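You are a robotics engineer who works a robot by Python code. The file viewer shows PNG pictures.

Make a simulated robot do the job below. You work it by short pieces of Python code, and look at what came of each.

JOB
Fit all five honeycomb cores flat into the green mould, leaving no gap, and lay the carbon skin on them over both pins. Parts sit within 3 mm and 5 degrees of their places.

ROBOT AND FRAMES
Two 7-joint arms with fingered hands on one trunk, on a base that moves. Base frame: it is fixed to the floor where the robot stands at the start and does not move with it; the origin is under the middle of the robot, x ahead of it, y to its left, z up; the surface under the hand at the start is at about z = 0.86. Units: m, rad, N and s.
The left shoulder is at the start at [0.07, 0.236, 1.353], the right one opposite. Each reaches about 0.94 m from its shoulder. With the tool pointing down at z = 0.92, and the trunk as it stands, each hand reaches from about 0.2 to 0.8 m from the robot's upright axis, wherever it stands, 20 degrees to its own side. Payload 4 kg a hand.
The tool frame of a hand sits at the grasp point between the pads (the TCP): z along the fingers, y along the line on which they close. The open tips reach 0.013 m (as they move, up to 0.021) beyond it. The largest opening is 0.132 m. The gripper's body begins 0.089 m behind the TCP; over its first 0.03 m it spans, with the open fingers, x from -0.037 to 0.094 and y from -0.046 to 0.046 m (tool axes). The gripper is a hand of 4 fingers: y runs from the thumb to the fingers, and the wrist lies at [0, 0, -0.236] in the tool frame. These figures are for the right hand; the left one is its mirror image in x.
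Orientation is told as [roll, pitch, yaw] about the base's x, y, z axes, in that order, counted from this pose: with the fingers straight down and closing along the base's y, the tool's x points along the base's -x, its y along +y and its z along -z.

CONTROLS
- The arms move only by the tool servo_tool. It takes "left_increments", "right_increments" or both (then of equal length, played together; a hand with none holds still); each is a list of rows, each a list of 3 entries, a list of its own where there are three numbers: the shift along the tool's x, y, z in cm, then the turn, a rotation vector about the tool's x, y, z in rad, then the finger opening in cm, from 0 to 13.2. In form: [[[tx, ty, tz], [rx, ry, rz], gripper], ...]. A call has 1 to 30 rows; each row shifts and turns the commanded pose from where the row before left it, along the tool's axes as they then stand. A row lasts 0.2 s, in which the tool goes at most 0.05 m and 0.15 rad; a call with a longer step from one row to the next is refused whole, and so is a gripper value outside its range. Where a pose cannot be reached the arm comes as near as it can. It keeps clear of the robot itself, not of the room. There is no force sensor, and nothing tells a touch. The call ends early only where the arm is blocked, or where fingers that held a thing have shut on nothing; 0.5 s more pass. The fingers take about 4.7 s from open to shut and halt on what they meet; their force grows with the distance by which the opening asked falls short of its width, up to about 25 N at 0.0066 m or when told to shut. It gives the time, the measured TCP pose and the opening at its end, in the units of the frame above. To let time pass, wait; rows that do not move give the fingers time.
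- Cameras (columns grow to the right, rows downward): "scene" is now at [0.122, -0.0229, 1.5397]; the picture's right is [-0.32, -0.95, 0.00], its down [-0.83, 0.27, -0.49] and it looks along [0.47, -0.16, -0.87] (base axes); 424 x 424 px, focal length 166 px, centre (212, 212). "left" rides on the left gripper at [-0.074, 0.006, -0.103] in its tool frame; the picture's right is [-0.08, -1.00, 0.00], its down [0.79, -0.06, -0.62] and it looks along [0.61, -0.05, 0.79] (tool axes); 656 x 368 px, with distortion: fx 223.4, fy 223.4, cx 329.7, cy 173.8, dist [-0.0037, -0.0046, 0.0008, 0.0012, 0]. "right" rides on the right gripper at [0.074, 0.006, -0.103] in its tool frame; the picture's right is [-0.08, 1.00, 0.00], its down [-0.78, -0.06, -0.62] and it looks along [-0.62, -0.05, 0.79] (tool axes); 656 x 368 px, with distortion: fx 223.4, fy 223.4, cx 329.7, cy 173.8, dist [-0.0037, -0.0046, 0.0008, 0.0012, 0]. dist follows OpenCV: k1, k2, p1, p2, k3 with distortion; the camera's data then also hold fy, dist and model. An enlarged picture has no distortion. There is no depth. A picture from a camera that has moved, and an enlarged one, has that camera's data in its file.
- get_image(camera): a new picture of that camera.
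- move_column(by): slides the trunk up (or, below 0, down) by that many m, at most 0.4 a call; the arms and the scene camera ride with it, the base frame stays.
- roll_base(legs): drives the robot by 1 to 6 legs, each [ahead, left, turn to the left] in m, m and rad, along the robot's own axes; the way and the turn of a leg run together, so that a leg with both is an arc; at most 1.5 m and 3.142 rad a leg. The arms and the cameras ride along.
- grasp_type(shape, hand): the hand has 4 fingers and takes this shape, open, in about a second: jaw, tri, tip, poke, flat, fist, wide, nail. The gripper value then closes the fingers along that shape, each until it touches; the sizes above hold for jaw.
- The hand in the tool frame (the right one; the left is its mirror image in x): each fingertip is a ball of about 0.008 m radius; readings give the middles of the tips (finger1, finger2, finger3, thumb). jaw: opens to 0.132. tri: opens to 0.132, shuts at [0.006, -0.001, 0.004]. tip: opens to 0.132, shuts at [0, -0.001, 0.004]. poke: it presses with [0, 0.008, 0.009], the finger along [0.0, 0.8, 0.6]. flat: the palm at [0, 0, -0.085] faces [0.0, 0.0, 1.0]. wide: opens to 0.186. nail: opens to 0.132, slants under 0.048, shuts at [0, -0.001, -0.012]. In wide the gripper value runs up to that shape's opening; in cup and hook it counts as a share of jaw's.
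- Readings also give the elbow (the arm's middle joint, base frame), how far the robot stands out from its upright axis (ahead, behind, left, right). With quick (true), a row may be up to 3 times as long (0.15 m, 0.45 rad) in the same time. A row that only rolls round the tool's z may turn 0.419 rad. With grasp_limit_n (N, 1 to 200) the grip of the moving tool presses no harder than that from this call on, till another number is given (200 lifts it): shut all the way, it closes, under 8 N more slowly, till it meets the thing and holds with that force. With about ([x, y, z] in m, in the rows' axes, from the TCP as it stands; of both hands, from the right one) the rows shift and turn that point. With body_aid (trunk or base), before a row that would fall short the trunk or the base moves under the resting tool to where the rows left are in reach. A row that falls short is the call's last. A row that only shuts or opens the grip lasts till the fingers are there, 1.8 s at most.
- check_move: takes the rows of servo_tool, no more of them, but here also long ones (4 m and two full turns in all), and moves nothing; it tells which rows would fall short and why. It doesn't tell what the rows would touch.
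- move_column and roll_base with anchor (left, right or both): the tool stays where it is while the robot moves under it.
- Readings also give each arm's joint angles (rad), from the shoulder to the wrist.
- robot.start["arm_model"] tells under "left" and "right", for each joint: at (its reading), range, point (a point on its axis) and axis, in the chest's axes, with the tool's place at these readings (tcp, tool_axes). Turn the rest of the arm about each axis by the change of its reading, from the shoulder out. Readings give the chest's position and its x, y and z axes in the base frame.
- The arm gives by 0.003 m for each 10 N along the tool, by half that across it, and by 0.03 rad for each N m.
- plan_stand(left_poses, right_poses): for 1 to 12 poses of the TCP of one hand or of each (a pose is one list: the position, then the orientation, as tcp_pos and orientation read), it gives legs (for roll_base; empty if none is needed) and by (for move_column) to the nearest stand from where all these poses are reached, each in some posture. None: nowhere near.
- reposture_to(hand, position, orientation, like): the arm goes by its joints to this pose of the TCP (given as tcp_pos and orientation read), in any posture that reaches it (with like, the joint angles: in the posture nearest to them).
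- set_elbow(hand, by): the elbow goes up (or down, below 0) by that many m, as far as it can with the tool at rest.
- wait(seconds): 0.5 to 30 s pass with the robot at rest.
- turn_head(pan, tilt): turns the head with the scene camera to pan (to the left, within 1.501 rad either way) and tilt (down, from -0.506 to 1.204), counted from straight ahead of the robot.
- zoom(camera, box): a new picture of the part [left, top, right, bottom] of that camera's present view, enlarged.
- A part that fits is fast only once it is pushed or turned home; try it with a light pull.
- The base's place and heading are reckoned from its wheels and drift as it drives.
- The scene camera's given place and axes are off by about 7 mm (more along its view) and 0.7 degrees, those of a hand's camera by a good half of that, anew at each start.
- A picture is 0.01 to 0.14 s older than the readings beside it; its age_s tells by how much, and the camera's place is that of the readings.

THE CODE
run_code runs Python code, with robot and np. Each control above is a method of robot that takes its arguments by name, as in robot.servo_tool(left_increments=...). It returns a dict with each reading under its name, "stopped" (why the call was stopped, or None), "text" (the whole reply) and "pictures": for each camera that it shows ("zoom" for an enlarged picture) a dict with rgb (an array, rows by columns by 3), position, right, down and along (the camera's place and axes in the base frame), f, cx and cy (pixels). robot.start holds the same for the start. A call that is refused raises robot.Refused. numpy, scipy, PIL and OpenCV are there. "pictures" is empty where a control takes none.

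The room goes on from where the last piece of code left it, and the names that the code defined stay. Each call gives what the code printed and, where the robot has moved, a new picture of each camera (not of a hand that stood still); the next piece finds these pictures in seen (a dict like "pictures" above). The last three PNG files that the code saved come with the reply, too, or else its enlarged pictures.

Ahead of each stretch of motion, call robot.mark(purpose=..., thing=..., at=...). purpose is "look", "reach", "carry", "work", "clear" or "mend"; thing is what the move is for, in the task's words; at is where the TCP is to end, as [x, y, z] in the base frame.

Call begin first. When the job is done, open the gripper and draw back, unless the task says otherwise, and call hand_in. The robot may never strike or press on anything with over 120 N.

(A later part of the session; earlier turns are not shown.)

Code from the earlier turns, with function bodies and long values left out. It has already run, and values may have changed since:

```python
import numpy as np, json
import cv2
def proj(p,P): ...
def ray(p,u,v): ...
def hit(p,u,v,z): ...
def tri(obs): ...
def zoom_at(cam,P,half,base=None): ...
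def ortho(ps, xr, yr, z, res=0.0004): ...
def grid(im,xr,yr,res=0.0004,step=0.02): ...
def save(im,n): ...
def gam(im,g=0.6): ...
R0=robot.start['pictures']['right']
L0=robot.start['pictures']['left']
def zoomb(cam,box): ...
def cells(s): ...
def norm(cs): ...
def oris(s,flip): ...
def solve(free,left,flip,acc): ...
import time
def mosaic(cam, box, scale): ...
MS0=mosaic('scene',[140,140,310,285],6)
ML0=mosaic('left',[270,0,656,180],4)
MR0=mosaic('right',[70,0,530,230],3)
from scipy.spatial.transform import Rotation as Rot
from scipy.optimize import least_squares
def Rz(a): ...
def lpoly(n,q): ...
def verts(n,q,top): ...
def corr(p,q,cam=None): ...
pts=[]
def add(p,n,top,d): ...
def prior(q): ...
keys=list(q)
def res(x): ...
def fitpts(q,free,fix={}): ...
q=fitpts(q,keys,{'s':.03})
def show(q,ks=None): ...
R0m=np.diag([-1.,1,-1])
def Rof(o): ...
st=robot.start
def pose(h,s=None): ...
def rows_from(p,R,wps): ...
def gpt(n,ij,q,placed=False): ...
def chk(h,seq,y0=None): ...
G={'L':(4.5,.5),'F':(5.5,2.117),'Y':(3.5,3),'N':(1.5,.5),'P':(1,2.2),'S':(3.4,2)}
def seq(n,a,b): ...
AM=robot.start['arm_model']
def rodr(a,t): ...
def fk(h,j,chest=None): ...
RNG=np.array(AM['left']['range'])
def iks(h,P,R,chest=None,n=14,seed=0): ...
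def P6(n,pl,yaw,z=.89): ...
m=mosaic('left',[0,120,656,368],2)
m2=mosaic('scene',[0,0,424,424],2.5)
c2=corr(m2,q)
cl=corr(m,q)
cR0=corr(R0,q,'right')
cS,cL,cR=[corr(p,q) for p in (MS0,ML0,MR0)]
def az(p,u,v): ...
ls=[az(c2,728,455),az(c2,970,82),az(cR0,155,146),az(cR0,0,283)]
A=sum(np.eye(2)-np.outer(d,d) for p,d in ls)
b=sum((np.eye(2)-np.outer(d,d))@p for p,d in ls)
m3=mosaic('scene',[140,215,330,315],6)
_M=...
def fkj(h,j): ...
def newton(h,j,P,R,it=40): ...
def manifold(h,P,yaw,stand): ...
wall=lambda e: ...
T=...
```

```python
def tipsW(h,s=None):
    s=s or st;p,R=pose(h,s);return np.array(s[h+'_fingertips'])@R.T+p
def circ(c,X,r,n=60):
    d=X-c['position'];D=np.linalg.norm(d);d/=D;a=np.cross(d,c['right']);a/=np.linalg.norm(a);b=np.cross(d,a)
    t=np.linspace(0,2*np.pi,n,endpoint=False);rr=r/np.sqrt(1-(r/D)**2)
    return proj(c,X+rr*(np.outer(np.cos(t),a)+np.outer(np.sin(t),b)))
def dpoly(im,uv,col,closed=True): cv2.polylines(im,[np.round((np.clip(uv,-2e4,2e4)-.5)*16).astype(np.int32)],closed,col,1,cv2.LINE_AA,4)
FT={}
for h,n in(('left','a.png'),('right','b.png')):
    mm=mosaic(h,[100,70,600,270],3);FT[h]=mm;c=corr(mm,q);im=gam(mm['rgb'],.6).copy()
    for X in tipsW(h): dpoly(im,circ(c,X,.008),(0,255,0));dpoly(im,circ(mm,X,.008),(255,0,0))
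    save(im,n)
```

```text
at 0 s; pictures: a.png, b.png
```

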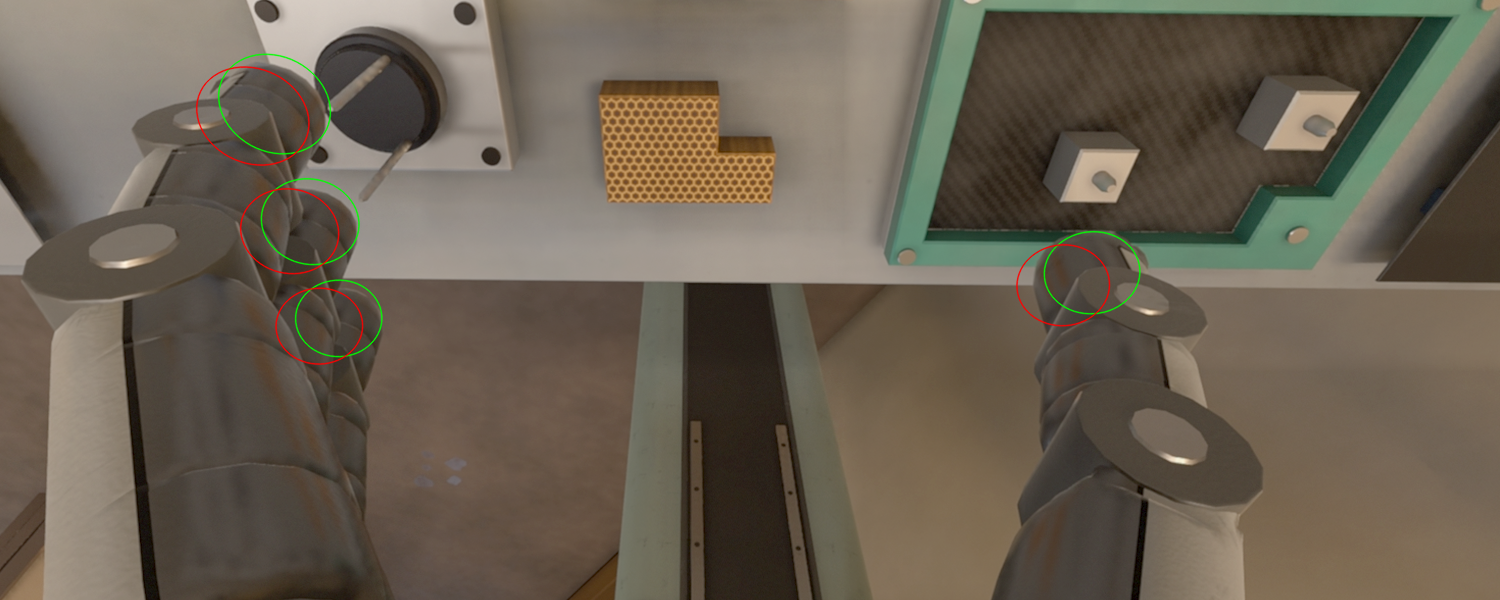

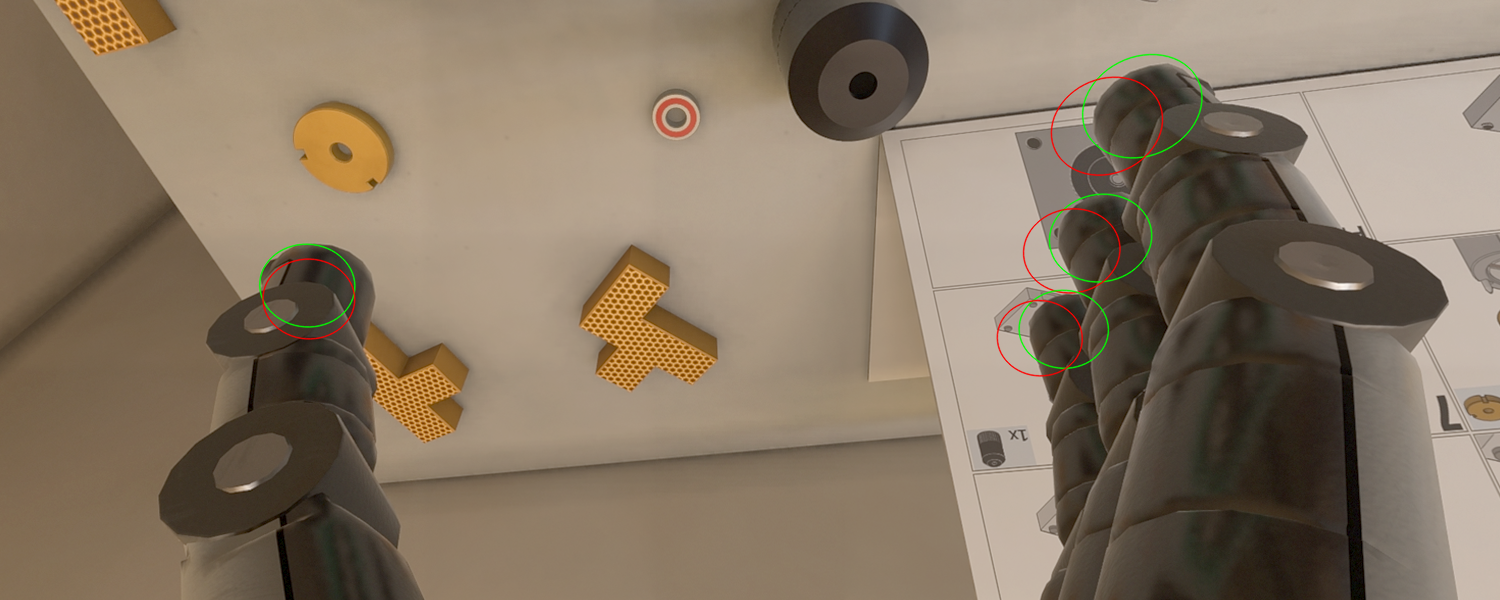

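```python
from scipy.interpolate import PchipInterpolator
CMD={h:dict(p=pose(h)[0],R=pose(h)[1],yaw=st[h+'_orientation'][2],g=13.2) for h in('left','right')}
def path(h,wps,vmax=.035,wmax=.14,n=None,ramp=2.5):
    # wps: (pos, yaw in rad (unwrapped), opening cm[, tilt rotvec in base axes])
    c=CMD[h];t0=Rot.from_matrix(c['R']@Rof([0,0,c['yaw']]).T).as_rotvec()
    K=np.array([np.r_[c['p'],c['yaw'],c['g'],t0]]+[np.r_[w[0],w[1],w[2],(w[3] if len(w)>3 else [0,0,0])] for w in wps])
    d=np.maximum(np.maximum(np.linalg.norm(np.diff(K[:,:3],axis=0),axis=1)/vmax,np.abs(np.diff(K[:,3]))/wmax),.6)
    s=np.r_[0,np.cumsum(d)];D=PchipInterpolator(s,K)(np.linspace(0,s[-1],600))
    c2=np.maximum(np.maximum(np.linalg.norm(np.diff(D[:,:3],axis=0),axis=1)/vmax,np.abs(np.diff(D[:,3]))/wmax),1e-6);S=np.r_[0,np.cumsum(c2)]
    N=max(int(np.ceil(S[-1]+ramp)),n or 0)
    tt=np.linspace(0,N,N*20+1);v=np.minimum(1,np.minimum(tt,N-tt)/ramp);u=np.cumsum(v);u=(u/u[-1])[20::20]*S[-1]
    return np.stack([np.interp(u,S,D[:,k]) for k in range(8)],1)
def torows(h,Pth): return rows_from(CMD[h]['p'],CMD[h]['R'],[(r[:3],Rot.from_rotvec(r[5:]).as_matrix()@Rof([0,0,r[3]]),round(float(r[4]),3)) for r in Pth])
def report(hs=('left','right')):
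    print('t',st['time_s'],'stopped',st['stopped'],'chest',st['chest position'])
    for h in hs:
        print(h,'tcp',st[h+'_tcp_pos'],'cmd',CMD[h]['p'],'ori',st[h+'_orientation'],'yawcmd %.3f'%CMD[h]['yaw'],'w',st[h+'_grip_width'],'\n  j',st[h+'_joint angles'],'elbow',st[h+'_elbow'],'wall %.3f'%wall(st[h+'_elbow']),'\n  tips',st[h+'_fingertips'])
def play(P,check=True,**kw):
    global st
    a={h+'_increments':torows(h,p) for h,p in P.items()}
    if check:
        t=robot.check_move(**a)['text']
        if not t.startswith('every row is in reach'): print('NOT MOVED',t);return False
    st=robot.servo_tool(**a,**kw)
    for h,p in P.items():
        r=p[-1];CMD[h]=dict(p=r[:3].copy(),R=Rot.from_rotvec(r[5:]).as_matrix()@Rof([0,0,r[3]]),yaw=r[3],g=r[4])
    if st['stopped']: print(st['text'])
    report(list(P));return not st['stopped']
def mark(p,t,at): robot.mark(purpose=p,thing=t,at=[round(float(x),4) for x in at])
rad=np.radians
G['L']=(4.55,.5)
A=np.r_[gpt('L',G['L'],q),.935]
pl=path('left',[(A,q['Lt']-np.pi/2,5.0)],n=20);pr=path('right',[([.56,-.42,1.11],rad(139),11.0)],n=20)
print(len(pl),len(pr))
mark('reach','L-shaped honeycomb core',A)
play({'left':pl,'right':pr})
```

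```text
20 20
t 5.3 stopped None chest [0.0048, -0.0015, 1.3526]
left tcp [0.4135, 0.0562, 0.9365] cmd [0.4154 0.0563 0.935 ] ori [-0.001, -0.004, 1.626] yawcmd 1.632 w 0.05 
  j [1.641, 0.312, -1.998, 1.97, -1.173, -0.098, 0.11] elbow [0.4093, 0.3158, 1.3643] wall 1.010 
  tips [[-0.0234, 0.0332, 0.0047], [0.0001, 0.033, 0.0044], [0.0225, 0.0335, 0.0047], [-0.0006, -0.0343, 0.0024]]
right tcp [0.5579, -0.4189, 1.111] cmd [ 0.56 -0.42  1.11] ori [-0.003, -0.001, 2.426] yawcmd 2.426 w 0.1097 
  j [-0.761, 2.421, 0.412, 1.6, -0.997, 0.557, -1.728] elbow [0.2777, -0.4578, 1.5272] wall 0.269 
  tips [[0.0232, 0.0643, 0.0048], [-0.0005, 0.0637, 0.005], [-0.0229, 0.064, 0.0054], [-0.0009, -0.0645, 0.0033]]
at 5 s; pictures: scene, right, left
```

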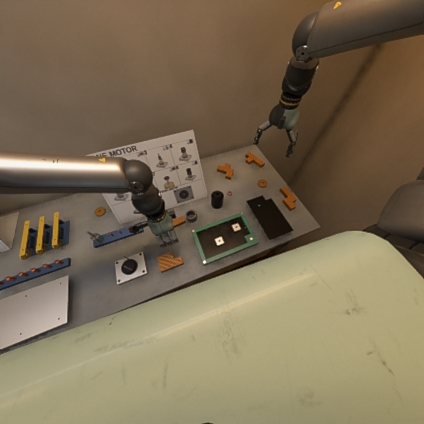

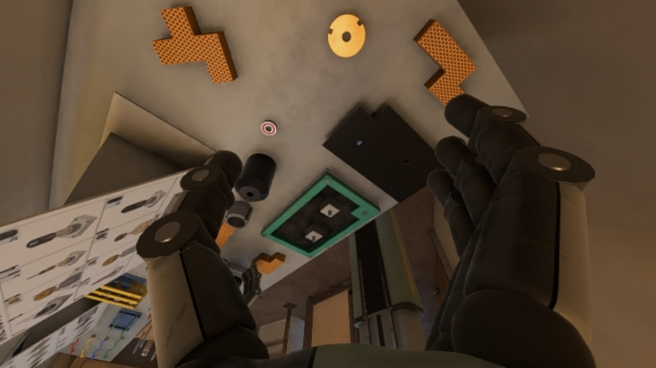

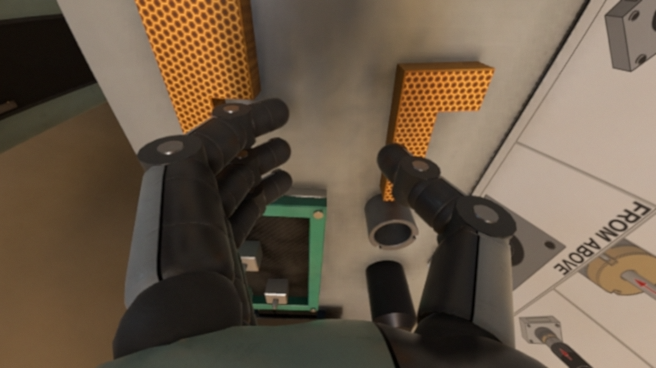

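```python
print(pl[:,:5][::3])
MS1=mosaic('scene',[140,140,310,285],6);ML1=mosaic('left',[120,0,520,330],3);MR1=mosaic('right',[140,0,490,290],3.5)
def overlay(p,q,names,g=.7):
    c=corr(p,q);im=gam(p['rgb'],g).copy()
    for n in names:
        V=verts(n,q,1)
        if ((V-c['position'])@c['along']>0.02).all(): dpoly(im,proj(c,V),(0,255,255))
    return im
ALL=['M','O','B1','B2','L','P','N','F','Y','S']
save(overlay(MS1,q,ALL),'a.png');save(overlay(ML1,q,ALL),'b.png');save(overlay(MR1,q,ALL),'c.png')
```

```text
[[ 0.4039  0.0802  1.0991  0.0196 13.1016]
 [ 0.4056  0.0767  1.0748  0.2589 11.8997]
 [ 0.4076  0.0725  1.0463  0.5387 10.494 ]
 [ 0.4096  0.0684  1.0178  0.8186  9.0883]
 [ 0.4116  0.0642  0.9893  1.0984  7.6826]
 [ 0.4136  0.0601  0.9609  1.3783  6.2769]
 [ 0.4153  0.0566  0.9368  1.6147  5.089 ]]
at 5 s; pictures: a.png, b.png, c.png
```

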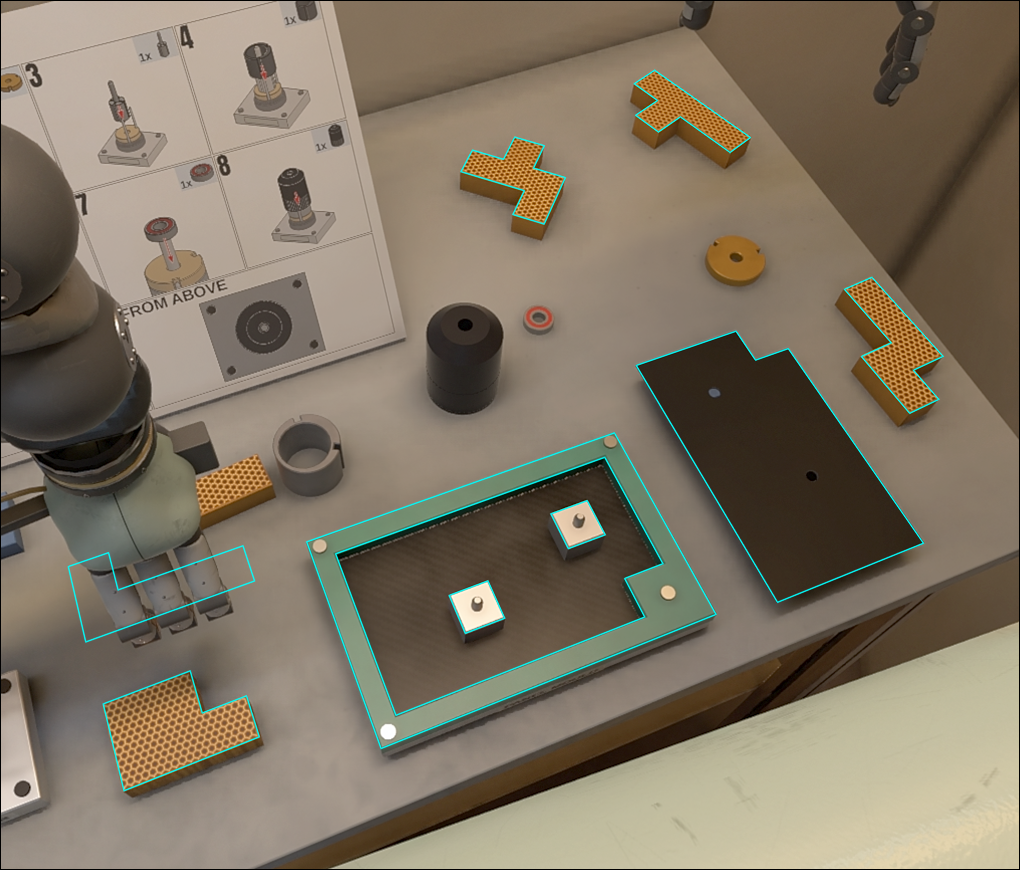

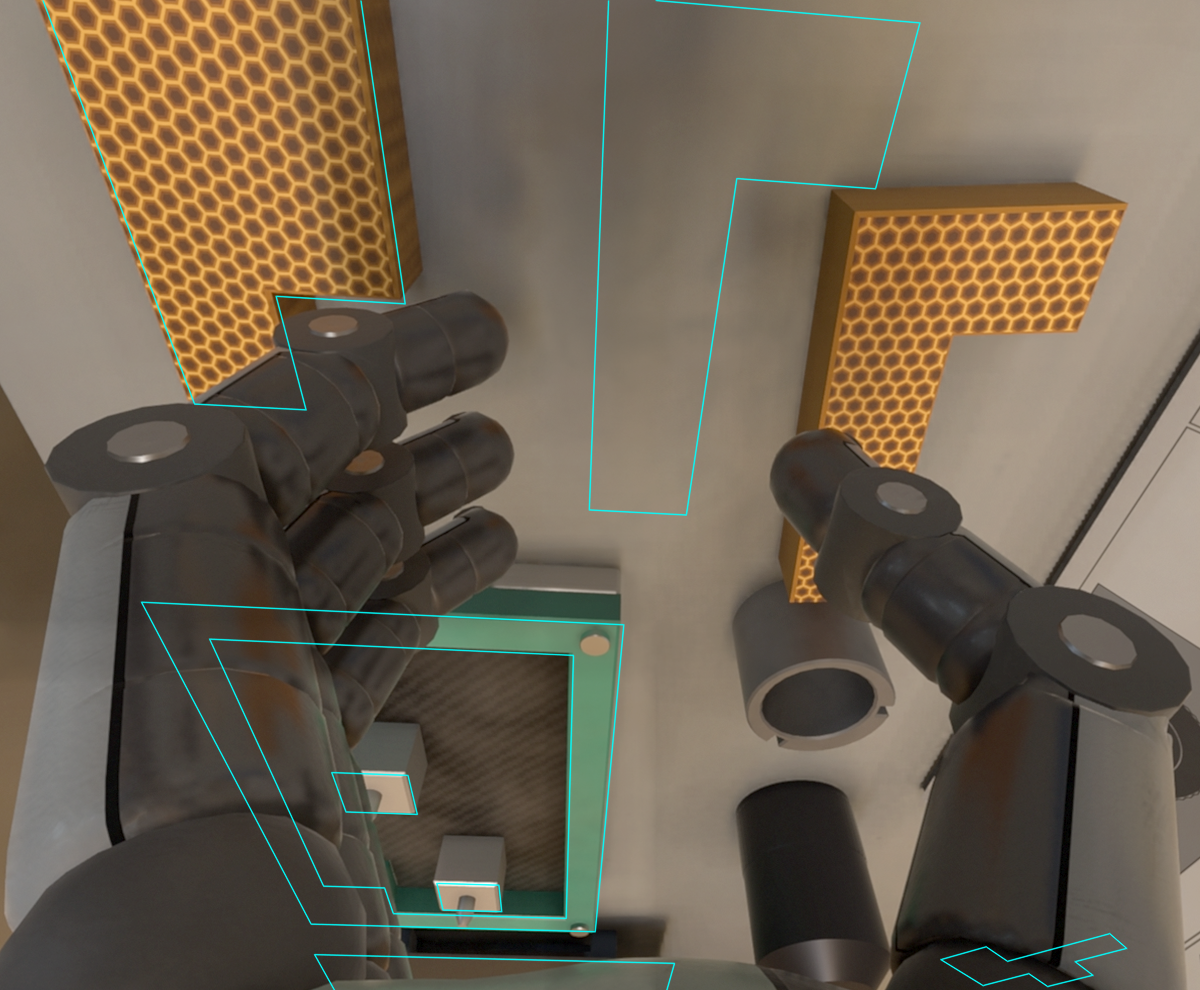

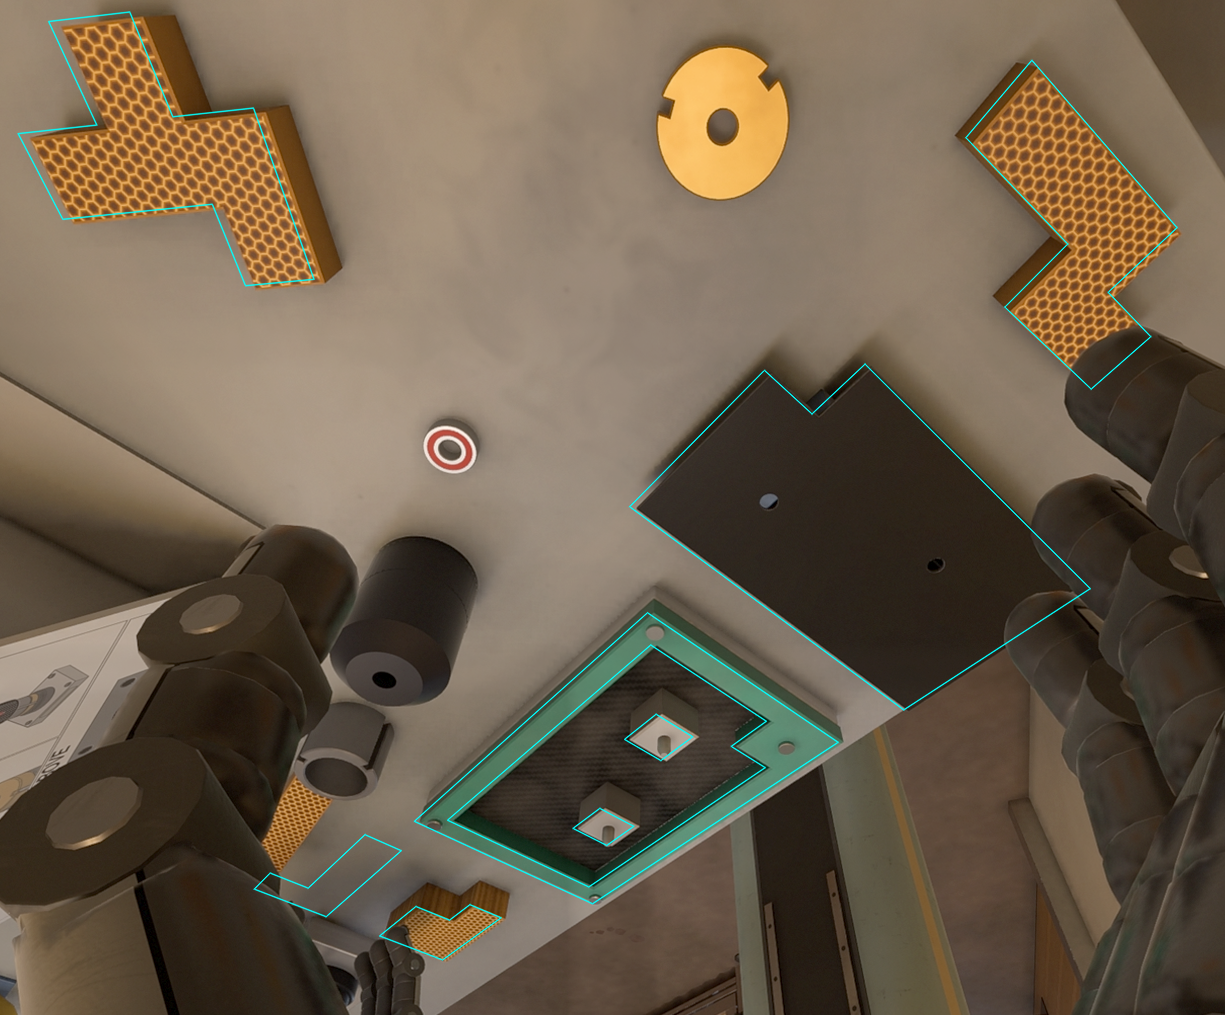

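```python
def camA(p):
    A=np.stack([p['right'],p['down'],p['along']],1);U,_,Vt=np.linalg.svd(A);return U@Vt
for h,p,s in(('left',ML0,robot.start),('left',ML1,st),('right',MR0,robot.start),('right',MR1,st)):
    P,R=pose(h,s);print(h,R.T@(p['position']-P),(R.T@camA(p)).T.ravel())
print(MS0['position'],MS1['position'],camA(MS0).T.ravel(),camA(MS1).T.ravel())
CAMP={'left':np.array([-.074,.006,-.103]),'right':np.array([.074,.006,-.103])}
def _ca(sg):
    a=np.array([-.6145*sg,-.048,.7875]);a/=np.linalg.norm(a);r=np.array([-.078,sg*1.,0]);r-=a*(a@r);r/=np.linalg.norm(r);return np.stack([r,np.cross(a,r),a],1)
CAMR={'left':_ca(-1),'right':_ca(1)};print(CAMR)
def tcp_cam(p):
    h=p['cam'];R=camA(p)@CAMR[h].T;return p['position']-R@CAMP[h],R
def eul(R): return Rot.from_matrix(R@R0m).as_euler('xyz')
for p in(ML0,ML1,MR0,MR1): P,R=tcp_cam(p);print(P,eul(R))
```

```text
left [-0.0718  0.0032 -0.1048] [-0.0773 -0.997   0.0016  0.7868 -0.062  -0.6141  0.6124 -0.0463  0.7892]
left [-0.0756  0.0054 -0.1029] [-0.0794 -0.9968 -0.0009  0.7846 -0.062  -0.6169  0.6149 -0.0497  0.7871]
right [ 0.0749  0.007  -0.1034] [-0.0796  0.9968 -0.0009 -0.7833 -0.0631 -0.6185 -0.6166 -0.0486  0.7858]
right [ 0.0753  0.0058 -0.1025] [-0.0773  0.997   0.0004 -0.785  -0.0606 -0.6165 -0.6146 -0.0479  0.7874]
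[ 0.122  -0.0229  1.5397] [ 0.1223 -0.0238  1.5392] [-0.3157 -0.9489  0.0006 -0.8265  0.2746 -0.4914  0.4661 -0.1556 -0.8709] [-0.3157 -0.9489  0.0001 -0.8266  0.2749 -0.4911  0.466  -0.1551 -0.8711]
{'left': array([[-0.0778,  0.7851,  0.6145],
       [-0.997 , -0.0612, -0.048 ],
       [-0.0001, -0.6164,  0.7875]]), 'right': array([[-0.0778, -0.7851, -0.6145],
       [ 0.997 , -0.0612, -0.048 ],
       [ 0.0001, -0.6164,  0.7875]])}
[0.4019 0.0779 1.1027] [ 0.0008  0.0003 -0.0005]
[0.4143 0.0578 0.9365] [-0.0019 -0.0034  1.6276]
[ 0.4949 -0.2521  1.1108] [0.0007 0.0002 0.0002]
[ 0.559  -0.4196  1.1105] [-0.0034 -0.0011  2.4266]
at 5 s; pictures: none, as the robot has not moved
```

```python
def feat(p):
    if '_f' not in p:
        a=cv2.GaussianBlur(p['rgb'].astype(np.float32),(0,0),.7);s=a.sum(2)+12
        p['_f']=np.stack([(a[...,0]-a[...,2])/s,(a[...,1]-a[...,0])/s,np.log(s)],-1)
    return p['_f']
_v0=verts
def verts(n,q,top):
    if n+'z' in q:   # free pose: z is the height of the bottom face at the origin
        V=lpoly(n,q);V=np.c_[V,np.full(len(V),(q['hS'] if n=='S' else q['h']) if top else 0)]
        R=cv2.Rodrigues(np.array([q[n+'a'],q[n+'b'],0.]))[0]@Rz(q[n+'t'])
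        return V@R.T+[q[n+'x'],q[n+'y'],q[n+'z']]
    return _v0(n,q,top)
q['hS']=.002
def occl(c,q,names,P):
    # True where P is hidden by a prism
    hid=np.zeros(len(P),bool);C=c['position']
    from matplotlib.path import Path
    return hid
def inpoly(V,X):
    x,y=X[...,0],X[...,1];ins=np.zeros(x.shape,bool)
    for a,b in zip(V,np.roll(V,-1,0)):
        ins^=((a[1]>y)!=(b[1]>y))&(x<(b[0]-a[0])*(y-a[1])/(b[1]-a[1]+1e-12)+a[0])
    return ins
def hidden(C,q,names,P):
    d=C-P;d/=np.linalg.norm(d,axis=1)[:,None];X=P[:,None]+d[:,None]*np.arange(.002,.09,.001)[None,:,None];hid=np.zeros(len(P),bool)
    for n in names:
        if n=='O':continue
        T,B=verts(n,q,1),verts(n,q,0);m=(X[...,2]<T[:,2].min()-.0003)&(X[...,2]>B[:,2].max()-(.013 if n=='M' else 0))
        m&=(inpoly(verts('O',q,1),X)&~inpoly(T,X)) if n=='M' else inpoly(T,X)
        hid|=m.any(1)
    return hid
def edges(p,q,names,rng=4,occ=None,seg=.010,lum=()):
    c=corr(p,q);F=feat(p);H,W=F.shape[:2];C=c['position'];out=[]
    for n in names:
        T,B=verts(n,q,1),verts(n,q,0)
        for k in range(len(T)):
            k2=(k+1)%len(T);d=T[k2]-T[k];Ln=np.linalg.norm(d);no=np.array([-d[1],d[0],0])/Ln
            front=(C-T[k])@no>0
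            core=n in('N','L','P','F','Y')
            top=0 if (core or n=='S') and front else 1
            V=T if top else B;ns=max(1,int(round((Ln-.005)/seg)));bd=np.linspace(.0025/Ln,1-.0025/Ln,ns+1)
            Pe=V[k]+np.outer(bd,V[k2]-V[k]);hd=hidden(C,q,occ or names,Pe)|((Pe-C)@c['along']<.03);UV=proj(c,Pe)
            for i in range(ns):
                if hd[i] or hd[i+1]: continue
                a,b=UV[i],UV[i+1];l=np.linalg.norm(b-a)
                if l<4 or min(a.min(),b.min())<rng+6 or max(a[0],b[0])>W-rng-6 or max(a[1],b[1])>H-rng-6: continue
                t=(b-a)/l;nn=np.array([t[1],-t[0]])   # outward in the picture
                o=np.arange(-rng-4,rng+4.01,.5);S=a+np.linspace(0,1,int(min(l,40))+2)[:,None,None]*(b-a)+o[None,:,None]*nn-.5
                pr=cv2.remap(F,S[...,0].astype(np.float32),S[...,1].astype(np.float32),cv2.INTER_LINEAR).mean(0);g=np.gradient(pr,.5,axis=0)
                if core: sc=-g[:,0]/.025
                elif n=='S': sc=g[:,2]/.06
                elif n in('M','O'): sc=(g[:,2] if n=='M' else np.abs(g[:,2]))/.06
                else: sc=np.abs(g[:,2])/.08
                j=8+np.argmax(sc[8:-8])
                if sc[j]<1 or sc[j]<sc[j-1] or sc[j]<sc[j+1]: continue
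                if core and pr[j-6,0]<.27: continue
                if n=='M' and pr[j+6,1]<.03: continue
                if n=='O' and pr[j-6,1]<.03: continue
                w=np.clip(sc[j-4:j+5]-.4*sc[j],0,None);off=(w*o[j-4:j+5]).sum()/w.sum()
                out.append((n,top,k,k2,(a+b)/2+off*nn))
    return out
def pack(E):
    D={}
    for n,top,k,k2,uv in E: D.setdefault((n,top),[]).append((k,k2,*uv))
    return {key:np.array(v) for key,v in D.items()}
def eres(c,q,D):
    A=np.stack([c['right'],c['down'],c['along']],1);r=[np.zeros(0)]
    for (n,top),a in D.items():
        V=(verts(n,q,top)-c['position'])@A;N=np.cross(V[a[:,0].astype(int)],V[a[:,1].astype(int)])
        r.append((N[:,0]*(a[:,2]-c['cx'])+N[:,1]*(a[:,3]-c['cy'])+N[:,2]*c['f'])/np.hypot(N[:,0],N[:,1]))
    return np.concatenate(r)
_c0=corr
def corr(p,q,cam=None):
    c=_c0(p,q,cam);v=p.get('id')
    if v and v+'_0' in q:
        d=np.array([q[v+'_%d'%i] for i in range(6)]);R=cv2.Rodrigues(d[3:])[0]
        c.update(position=c['position']+d[:3],right=R@c['right'],down=R@c['down'],along=R@c['along'])
    return c
def ba(q,views,free,rng=(5,3),vs=(.0005,.0007),extra=None,occ=None,quiet=False):
    q=dict(q);vk=[p['id']+'_%d'%i for p,_ in views for i in range(6)]
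    for k in vk:q.setdefault(k,0.)
    ks=list(free)+vk;sg=np.tile([vs[0]]*3+[vs[1]]*3,len(views))
    for r in rng:
        E=[edges(p,q,ns,r,occ) for p,ns in views];D=[pack(e) for e in E]
        def parts(x):
            qq=dict(q,**dict(zip(ks,x)));return qq,[eres(corr(p,qq),qq,d) for (p,_),d in zip(views,D)]
        def res(x):
            qq,rr=parts(x);r=np.concatenate(rr)/.7;r=np.sign(r)*np.sqrt(2*np.log1p(r*r/2))*.7
            return np.r_[r,prior(qq),x[len(free):]/sg,extra(qq) if extra else []]
        s=least_squares(res,[q[k] for k in ks],x_scale=.001,max_nfev=14,ftol=1e-4)
        q,rr=parts(s.x)
    for (p,_),e,r in zip(views,E,rr):
        p['_E']=e
        if not quiet: print(p['id'],len(r),'med %.2f'%(np.median(np.abs(r)) if len(r) else -1),{n:sum(x[0]==n for x in e) for n in _},np.round([1e3*q[p['id']+'_%d'%i] for i in range(6)],1))
    sd=np.sqrt(np.diag(np.linalg.pinv(s.jac.T@s.jac)))
    if not quiet: print('; '.join('%s %.4f±%.4f'%(k,q[k],e) for k,e in zip(free,sd)))
    return q
for k,p in dict(S0=MS0,L0=ML0,R0=MR0,S1=MS1,L1=ML1,R1=MR1).items(): p['id']=k
pts=[x for x in pts if x[1]!='L']
add(ML1,'L',1,{(7,0):(856,212),(7,2):(1127,204),(6,2):(1078,331),(6,1):(952,335),(3,0):(790,602)});add(ML1,'L',0,{(7,0):(832,190),(7,2):(1076,182)})
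add(MS1,'L',1,{(3,1):(258,454),(3,0):(272,485)})
add(ML1,'P',1,{(2,3):(398,297),(1,3):(273,293)});add(ML1,'M',1,{(0,0):(570,654),(7,0):(565,916)});add(ML1,'O',1,{(0,0):(621,622)})
add(MR1,'F',1,{(4,1):(324,283),(5,1):(255,289),(5,2):(222,209),(7,2):(73,224),(7,3):(30,139),(6,4):(63,29),(5,4):(143,17),(4,3):(267,113)})
add(MR1,'N',1,{(0,0):(1038,70),(3,0):(1180,234),(0,1):(972,144),(2,2):(1008,311)})
add(MR1,'S',1,{(7,0):(637,509),(0,0):(906,711),(7,3):(769,374),(6,4):(869,368)})
q=dict(q,Lx=.475,Ly=.035)
ks=[k for k in keys if k!='s']
def res(x):
    qq=dict(q,**dict(zip(ks,x)));cp={id(p):corr(p,qq) for p in (MS0,ML0,MR0,MS1,ML1,MR1)}
    return np.r_[np.concatenate([proj(cp[id(p)],verts(n,qq,top)[k])-uv for p,n,top,k,uv in pts]),prior(qq)]
s_=least_squares(res,[q[k] for k in ks],loss='soft_l1',f_scale=2,x_scale=.001,max_nfev=15);q=dict(q,**dict(zip(ks,s_.x)));print(np.sqrt(np.mean(s_.fun**2)));show(q)
MO=['M','O','B1','B2']
VIEWS=[(MS0,MO+['P','N','S']),(ML0,MO+['P','S']),(MR0,['N','F','S','Y']),(MS1,MO+list('LPNFYS')),(ML1,MO+['L','P']),(MR1,MO+list('FNS'))]
t0=time.time();q=ba(q,VIEWS,ks,rng=(4,3));print(time.time()-t0)
def ov(p,q,names,g=.7):
    im=overlay(p,q,names,g)
    for e in p.get('_E',[]): cv2.circle(im,tuple(np.round((e[4]-.5)*16).astype(int).tolist()),24,(255,0,255),-1,cv2.LINE_AA,4)
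    return im
save(ov(ML1,q,MO+['L','P']),'a.png');save(ov(ML0,q,MO+['P','S']),'b.png')
```

```text
1.9925116815473298
s 0.0300; e 0.0006; eM 0.0006; eO 0.0168; eB 0.0007; eS -0.0001; zt 0.8606; h 0.0212; zS 0.8856; zf 0.8750; hw 0.0118; hb 0.0220; Mx 0.3484; My -0.1588; Mt 0.0548; Lx 0.4778; Ly 0.0261; Lt 3.2282; Px 0.3229; Py 0.0923; Pt 1.6372; Nx 0.4589; Ny -0.5348; Nt -1.4309; Fx 0.7074; Fy -0.2982; Ft 2.4387; Yx 0.7400; Yy -0.4655; Yt 1.9704; Sx 0.3816; Sy -0.3830; St 1.6279; scene0 0.0015; scene1 -0.0007; scene2 0.0026; scene3 0.0055; scene4 0.0030; scene5 -0.0037; left0 -0.0029; left1 0.0033; left2 0.0014; left3 0.0022; left4 -0.0087; left5 0.0076; right0 -0.0045; right1 0.0008; right2 0.0030; right3 -0.0065; right4 0.0015; right5 -0.0005; hS 0.0020
S0 243 med 0.39 {'M': 62, 'O': 60, 'B1': 8, 'B2': 8, 'P': 23, 'N': 27, 'S': 55} [ 0.  -0.1 -0.  -0.  -0.   0.1]
L0 150 med 0.20 {'M': 60, 'O': 34, 'B1': 8, 'B2': 8, 'P': 24, 'S': 16} [0.2 0.1 0.  0.  0.  0.3]
R0 86 med 0.29 {'N': 23, 'F': 23, 'S': 23, 'Y': 17} [-0.2  0.  -0.4  0.1 -0.1  0.4]
S1 311 med 0.33 {'M': 60, 'O': 64, 'B1': 8, 'B2': 8, 'L': 11, 'P': 23, 'N': 27, 'F': 23, 'Y': 29, 'S': 58} [-0.   0.  -0.  -0.  -0.  -0.1]
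L1 118 med 0.13 {'M': 34, 'O': 38, 'B1': 4, 'B2': 8, 'L': 21, 'P': 13} [-0.1 -0.3  0.   0.  -0.  -0.4]
R1 262 med 0.17 {'M': 65, 'O': 77, 'B1': 8, 'B2': 8, 'F': 25, 'N': 27, 'S': 52} [ 0.   0.3  0.4  0.2  0.  -0.4]
e 0.0005±0.0001; eM 0.0004±0.0001; eO 0.0171±0.0001; eB 0.0003±0.0001; eS 0.0007±0.0001; zt 0.8618±0.0021; h 0.0213±0.0003; zS 0.8875±0.0021; zf 14.0392±0.4169; hw -13.1525±0.4170; hb -13.1424±0.4170; Mx 0.3491±0.0004; My -0.1593±0.0004; Mt 0.0601±0.0014; Lx 0.4805±0.0005; Ly 0.0256±0.0004; Lt 3.2973±0.0031; Px 0.3232±0.0005; Py 0.0920±0.0005; Pt 1.6395±0.0028; Nx 0.4593±0.0006; Ny -0.5337±0.0005; Nt -1.4315±0.0025; Fx 0.7070±0.0005; Fy -0.2981±0.0005; Ft 2.4384±0.0033; Yx 0.7395±0.0007; Yy -0.4653±0.0006; Yt 1.9739±0.0062; Sx 0.3825±0.0005; Sy -0.3831±0.0004; St 1.6290±0.0018; scene0 0.0035±0.0011; scene1 -0.0005±0.0013; scene2 0.0031±0.0020; scene3 0.0072±0.0011; scene4 0.0006±0.0014; scene5 -0.0023±0.0013; left0 -0.0037±0.0005; left1 0.0031±0.0014; left2 0.0018±0.0017; left3 0.0008±0.0009; left4 -0.0040±0.0012; left5 0.0046±0.0013; right0 -0.0051±0.0006; right1 -0.0000±0.0014; right2 0.0036±0.0017; right3 -0.0084±0.0009; right4 0.0015±0.0014; right5 -0.0018±0.0013
5.937850713729858
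at 5 s; pictures: a.png, b.png
```

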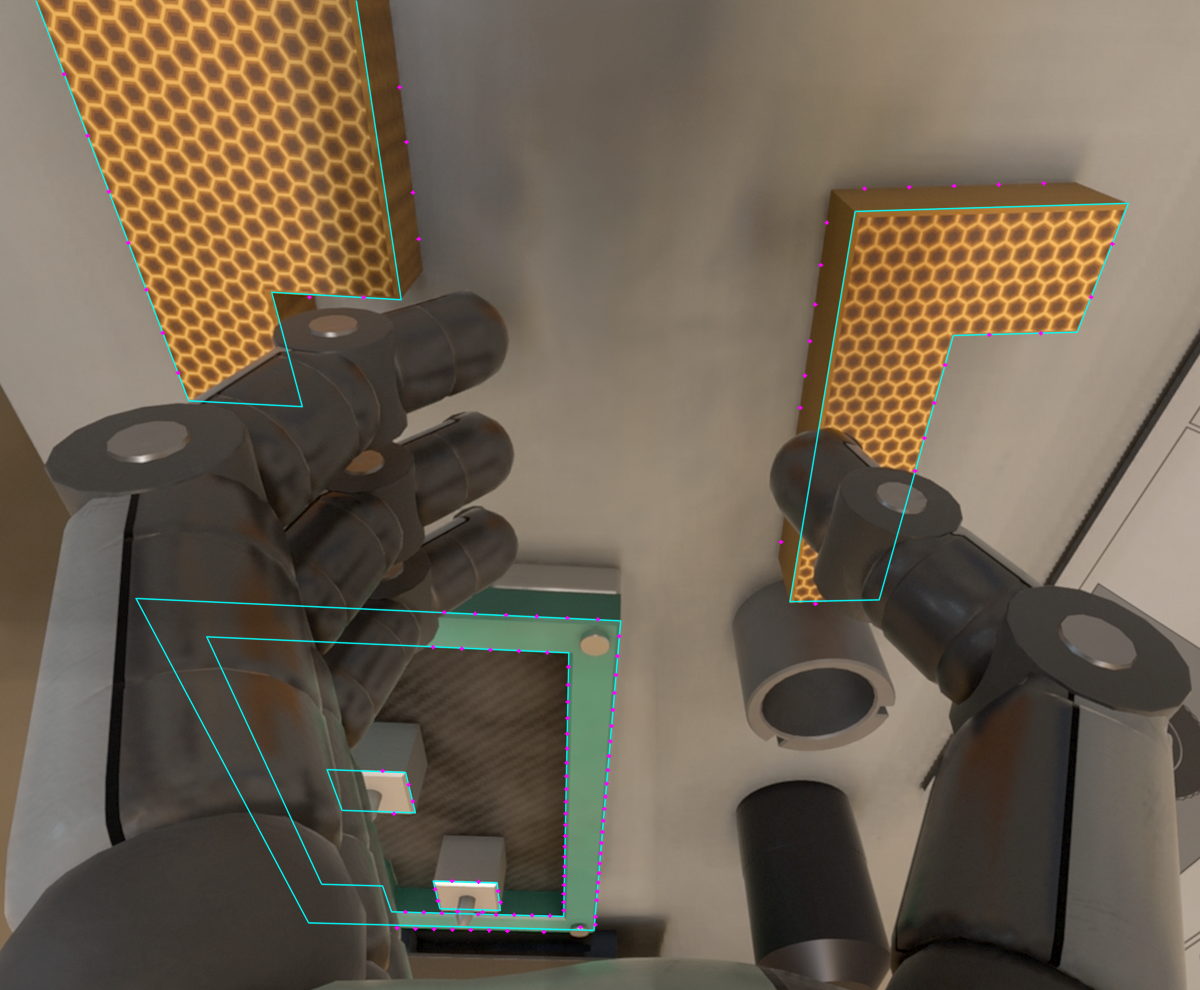

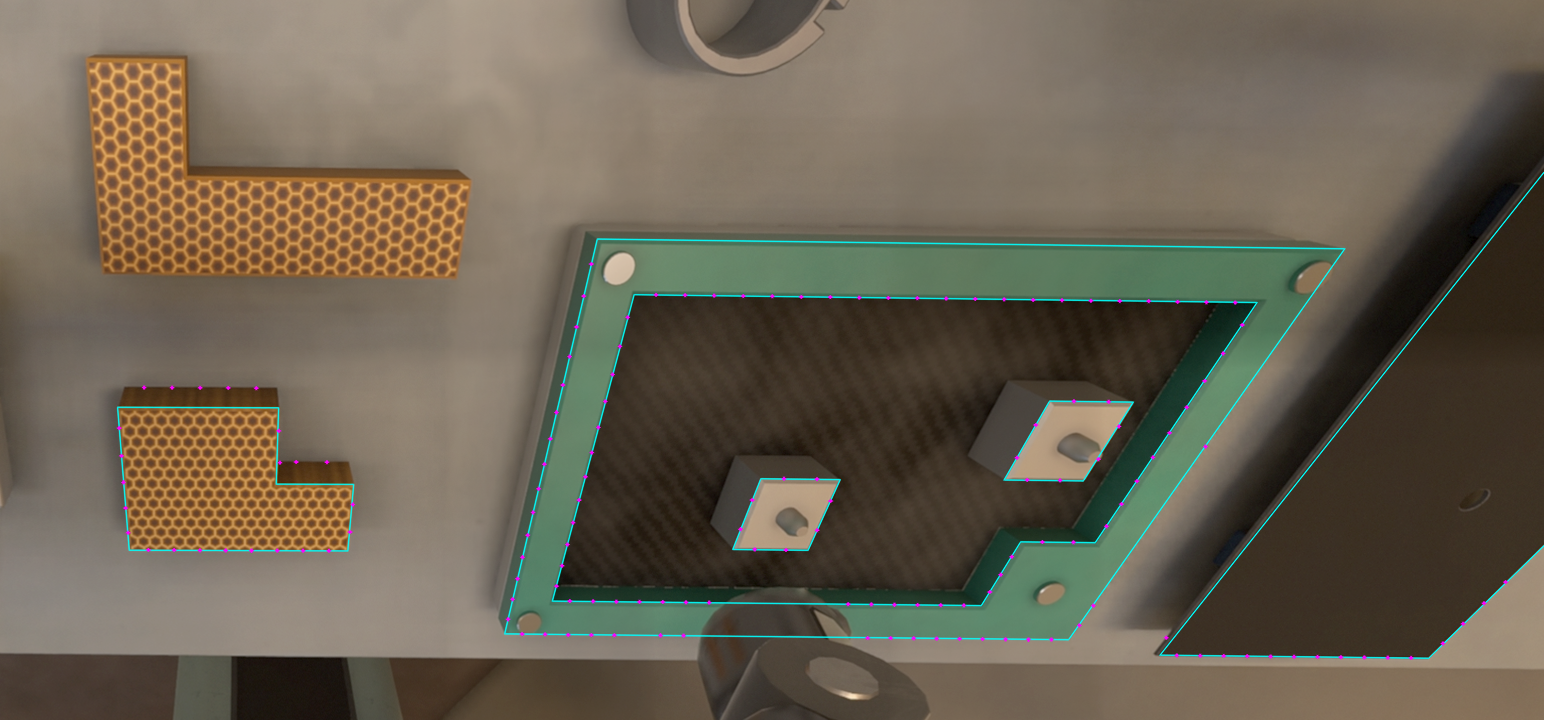

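```python
zw=q['zf']+q['hw'];zb=q['zf']+q['hb'];q.update(hw=.012,zf=zw-.012,hb=zb-zw+.012)
FREE=[k for k in ks if k!='hw']
def bias(p): 
    P,R=tcp_cam(p);h=p['cam'];return P-CMD[h]['p'],Rot.from_matrix(R@CMD[h]['R'].T).as_rotvec()
b,w=bias(ML1);print(b,w)
A=np.r_[gpt('L',G['L'],q),.880]-b*.7;yaw=q['Lt']-np.pi/2
mark('reach','L-shaped honeycomb core',A)
play({'left':path('left',[(A+[-.002,.001,.034],yaw,4.6),(A,yaw,4.4)],vmax=.018)})
ML2=mosaic('left',[160,0,500,330],3);ML2['id']='L2';print(tcp_cam(ML2)[0],bias(ML2))
save(overlay(ML2,q,MO+['L']),'a.png')
```

```text
[-0.0011  0.0015  0.0015] [ 0.0035 -0.0017 -0.0048]
t 7.3 stopped None chest [0.0052, -0.0018, 1.3523]
left tcp [0.4802, 0.0266, 0.8804] cmd [0.481 0.026 0.879] ori [-0.003, -0.001, 1.722] yawcmd 1.727 w 0.0448 
  j [1.538, 0.182, -2.042, 1.604, -1.094, -0.056, 0.0] elbow [0.4155, 0.2715, 1.3288] wall 0.974 
  tips [[-0.0232, 0.0297, 0.0057], [0.0001, 0.0304, 0.0045], [0.0233, 0.0307, 0.0045], [-0.0003, -0.0316, 0.0038]]
[0.4799 0.0272 0.8788] (array([-0.0011,  0.0012, -0.0002]), array([ 0.0007, -0.0022, -0.004 ]))
at 7 s; pictures: scene, left, a.png
```

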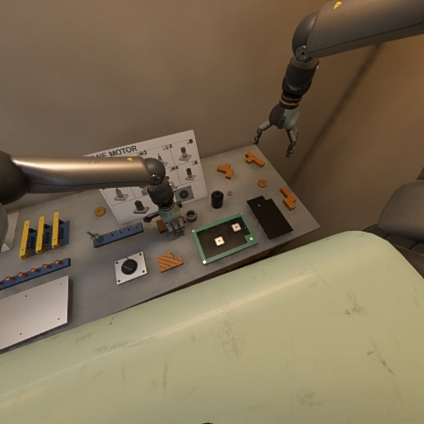

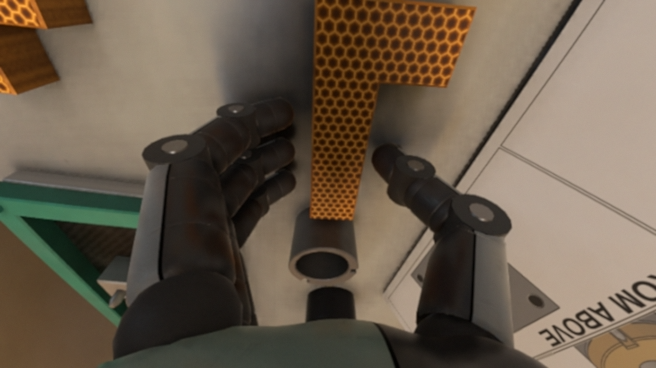

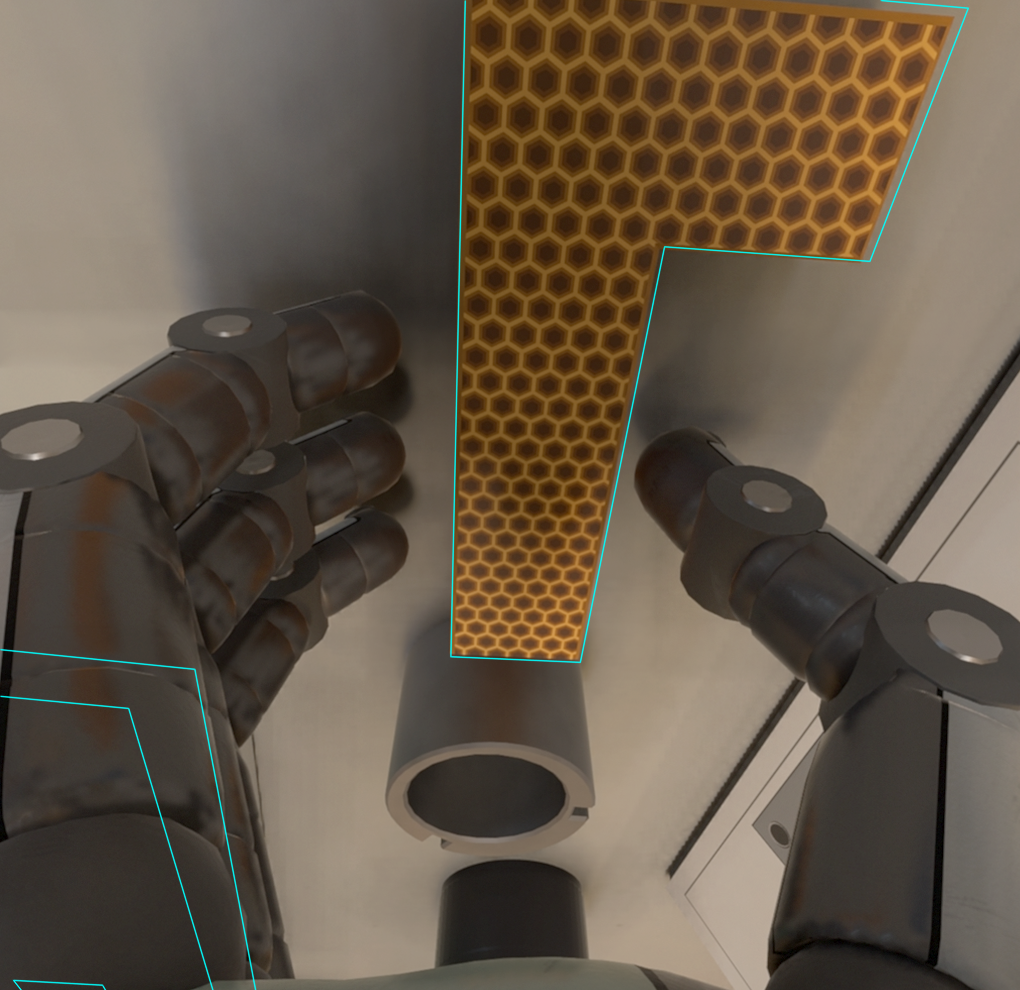

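```python
VIEWS.append((ML2,['L','P']))
q=ba(q,VIEWS,FREE+['s'],rng=(9,4,3))
def hold(h,g,n=1,**kw):
    c=CMD[h];t0=Rot.from_matrix(c['R']@Rof([0,0,c['yaw']]).T).as_rotvec()
    return play({h:np.array([np.r_[c['p'],c['yaw'],g,t0]]*n)},check=False,**kw)
print('core top',q['zt']+q['h'],'tcp z',tcp_cam(ML2)[0][2])
save(ov(ML2,q,['L','P']),'a.png')
if q['zt']+q['h']-tcp_cam(ML2)[0][2]>.002:
    hold('left',0,grasp_limit_n=12)
    ML3=mosaic('left',[160,0,500,330],3);ML3['id']='L3';save(overlay(ML3,q,['L']),'b.png')
```

```text
S0 247 med 0.42 {'M': 63, 'O': 60, 'B1': 8, 'B2': 8, 'P': 25, 'N': 29, 'S': 54} [ 0.  -0.  -0.  -0.1 -0.   0. ]
L0 164 med 0.20 {'M': 61, 'O': 34, 'B1': 8, 'B2': 8, 'P': 25, 'S': 28} [-0.1  0.2  0.1  0.3  0.2  0. ]
R0 89 med 0.23 {'N': 24, 'F': 29, 'S': 18, 'Y': 18} [ 0.  -0.1 -0.4 -0.1 -0.2  0.4]
S1 323 med 0.34 {'M': 61, 'O': 64, 'B1': 8, 'B2': 8, 'L': 12, 'P': 25, 'N': 29, 'F': 28, 'Y': 30, 'S': 58} [-0. -0.  0.  0. -0. -0.]
L1 122 med 0.14 {'M': 34, 'O': 40, 'B1': 4, 'B2': 8, 'L': 22, 'P': 14} [-0.1 -0.5 -0.6  0.1 -0.1 -0.3]
R1 269 med 0.16 {'M': 66, 'O': 77, 'B1': 8, 'B2': 8, 'F': 30, 'N': 28, 'S': 52} [ 0.   0.   0.4 -0.1  0.1 -0.4]
L2 26 med 0.52 {'L': 26, 'P': 0} [ 0.1  0.5  0.6  0.2 -0.1 -0. ]
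e 0.0005±0.0001; eM 0.0003±0.0001; eO 0.0171±0.0001; eB 0.0003±0.0001; eS 0.0010±0.0001; zt 0.8606±0.0021; h 0.0216±0.0002; zS 0.8870±0.0021; zf 0.8736±0.0021; hb 0.0222±0.0001; Mx 0.3488±0.0004; My -0.1593±0.0004; Mt 0.0589±0.0014; Lx 0.4806±0.0004; Ly 0.0258±0.0004; Lt 3.2965±0.0020; Px 0.3231±0.0005; Py 0.0925±0.0005; Pt 1.6385±0.0027; Nx 0.4590±0.0006; Ny -0.5347±0.0007; Nt -1.4314±0.0025; Fx 0.7075±0.0005; Fy -0.2984±0.0005; Ft 2.4389±0.0029; Yx 0.7400±0.0007; Yy -0.4661±0.0007; Yt 1.9750±0.0062; Sx 0.3823±0.0005; Sy -0.3836±0.0005; St 1.6287±0.0017; scene0 0.0030±0.0011; scene1 -0.0004±0.0013; scene2 0.0025±0.0021; scene3 0.0067±0.0011; scene4 0.0013±0.0013; scene5 -0.0022±0.0013; left0 -0.0031±0.0005; left1 0.0028±0.0014; left2 0.0015±0.0017; left3 0.0017±0.0009; left4 -0.0065±0.0012; left5 0.0048±0.0012; right0 -0.0047±0.0006; right1 0.0001±0.0013; right2 0.0034±0.0017; right3 -0.0071±0.0009; right4 0.0008±0.0013; right5 -0.0014±0.0012; s 0.0301±0.0001
core top 0.8821513805599134 tcp z 0.878785680905594
t 9.1 stopped None chest [0.0052, -0.0018, 1.3523]
left tcp [0.4797, 0.0265, 0.8808] cmd [0.481 0.026 0.879] ori [-0.003, 0.001, 1.722] yawcmd 1.727 w 0.0267 
  j [1.538, 0.182, -2.042, 1.607, -1.094, -0.058, 0.003] elbow [0.4155, 0.2715, 1.3288] wall 0.974 
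  tips [[-0.0224, 0.0207, 0.0041], [-0.0003, 0.02, 0.0048], [0.0236, 0.0196, 0.0048], [0.0003, -0.0221, 0.0028]]
at 9 s; pictures: scene, left, a.png, b.png
```

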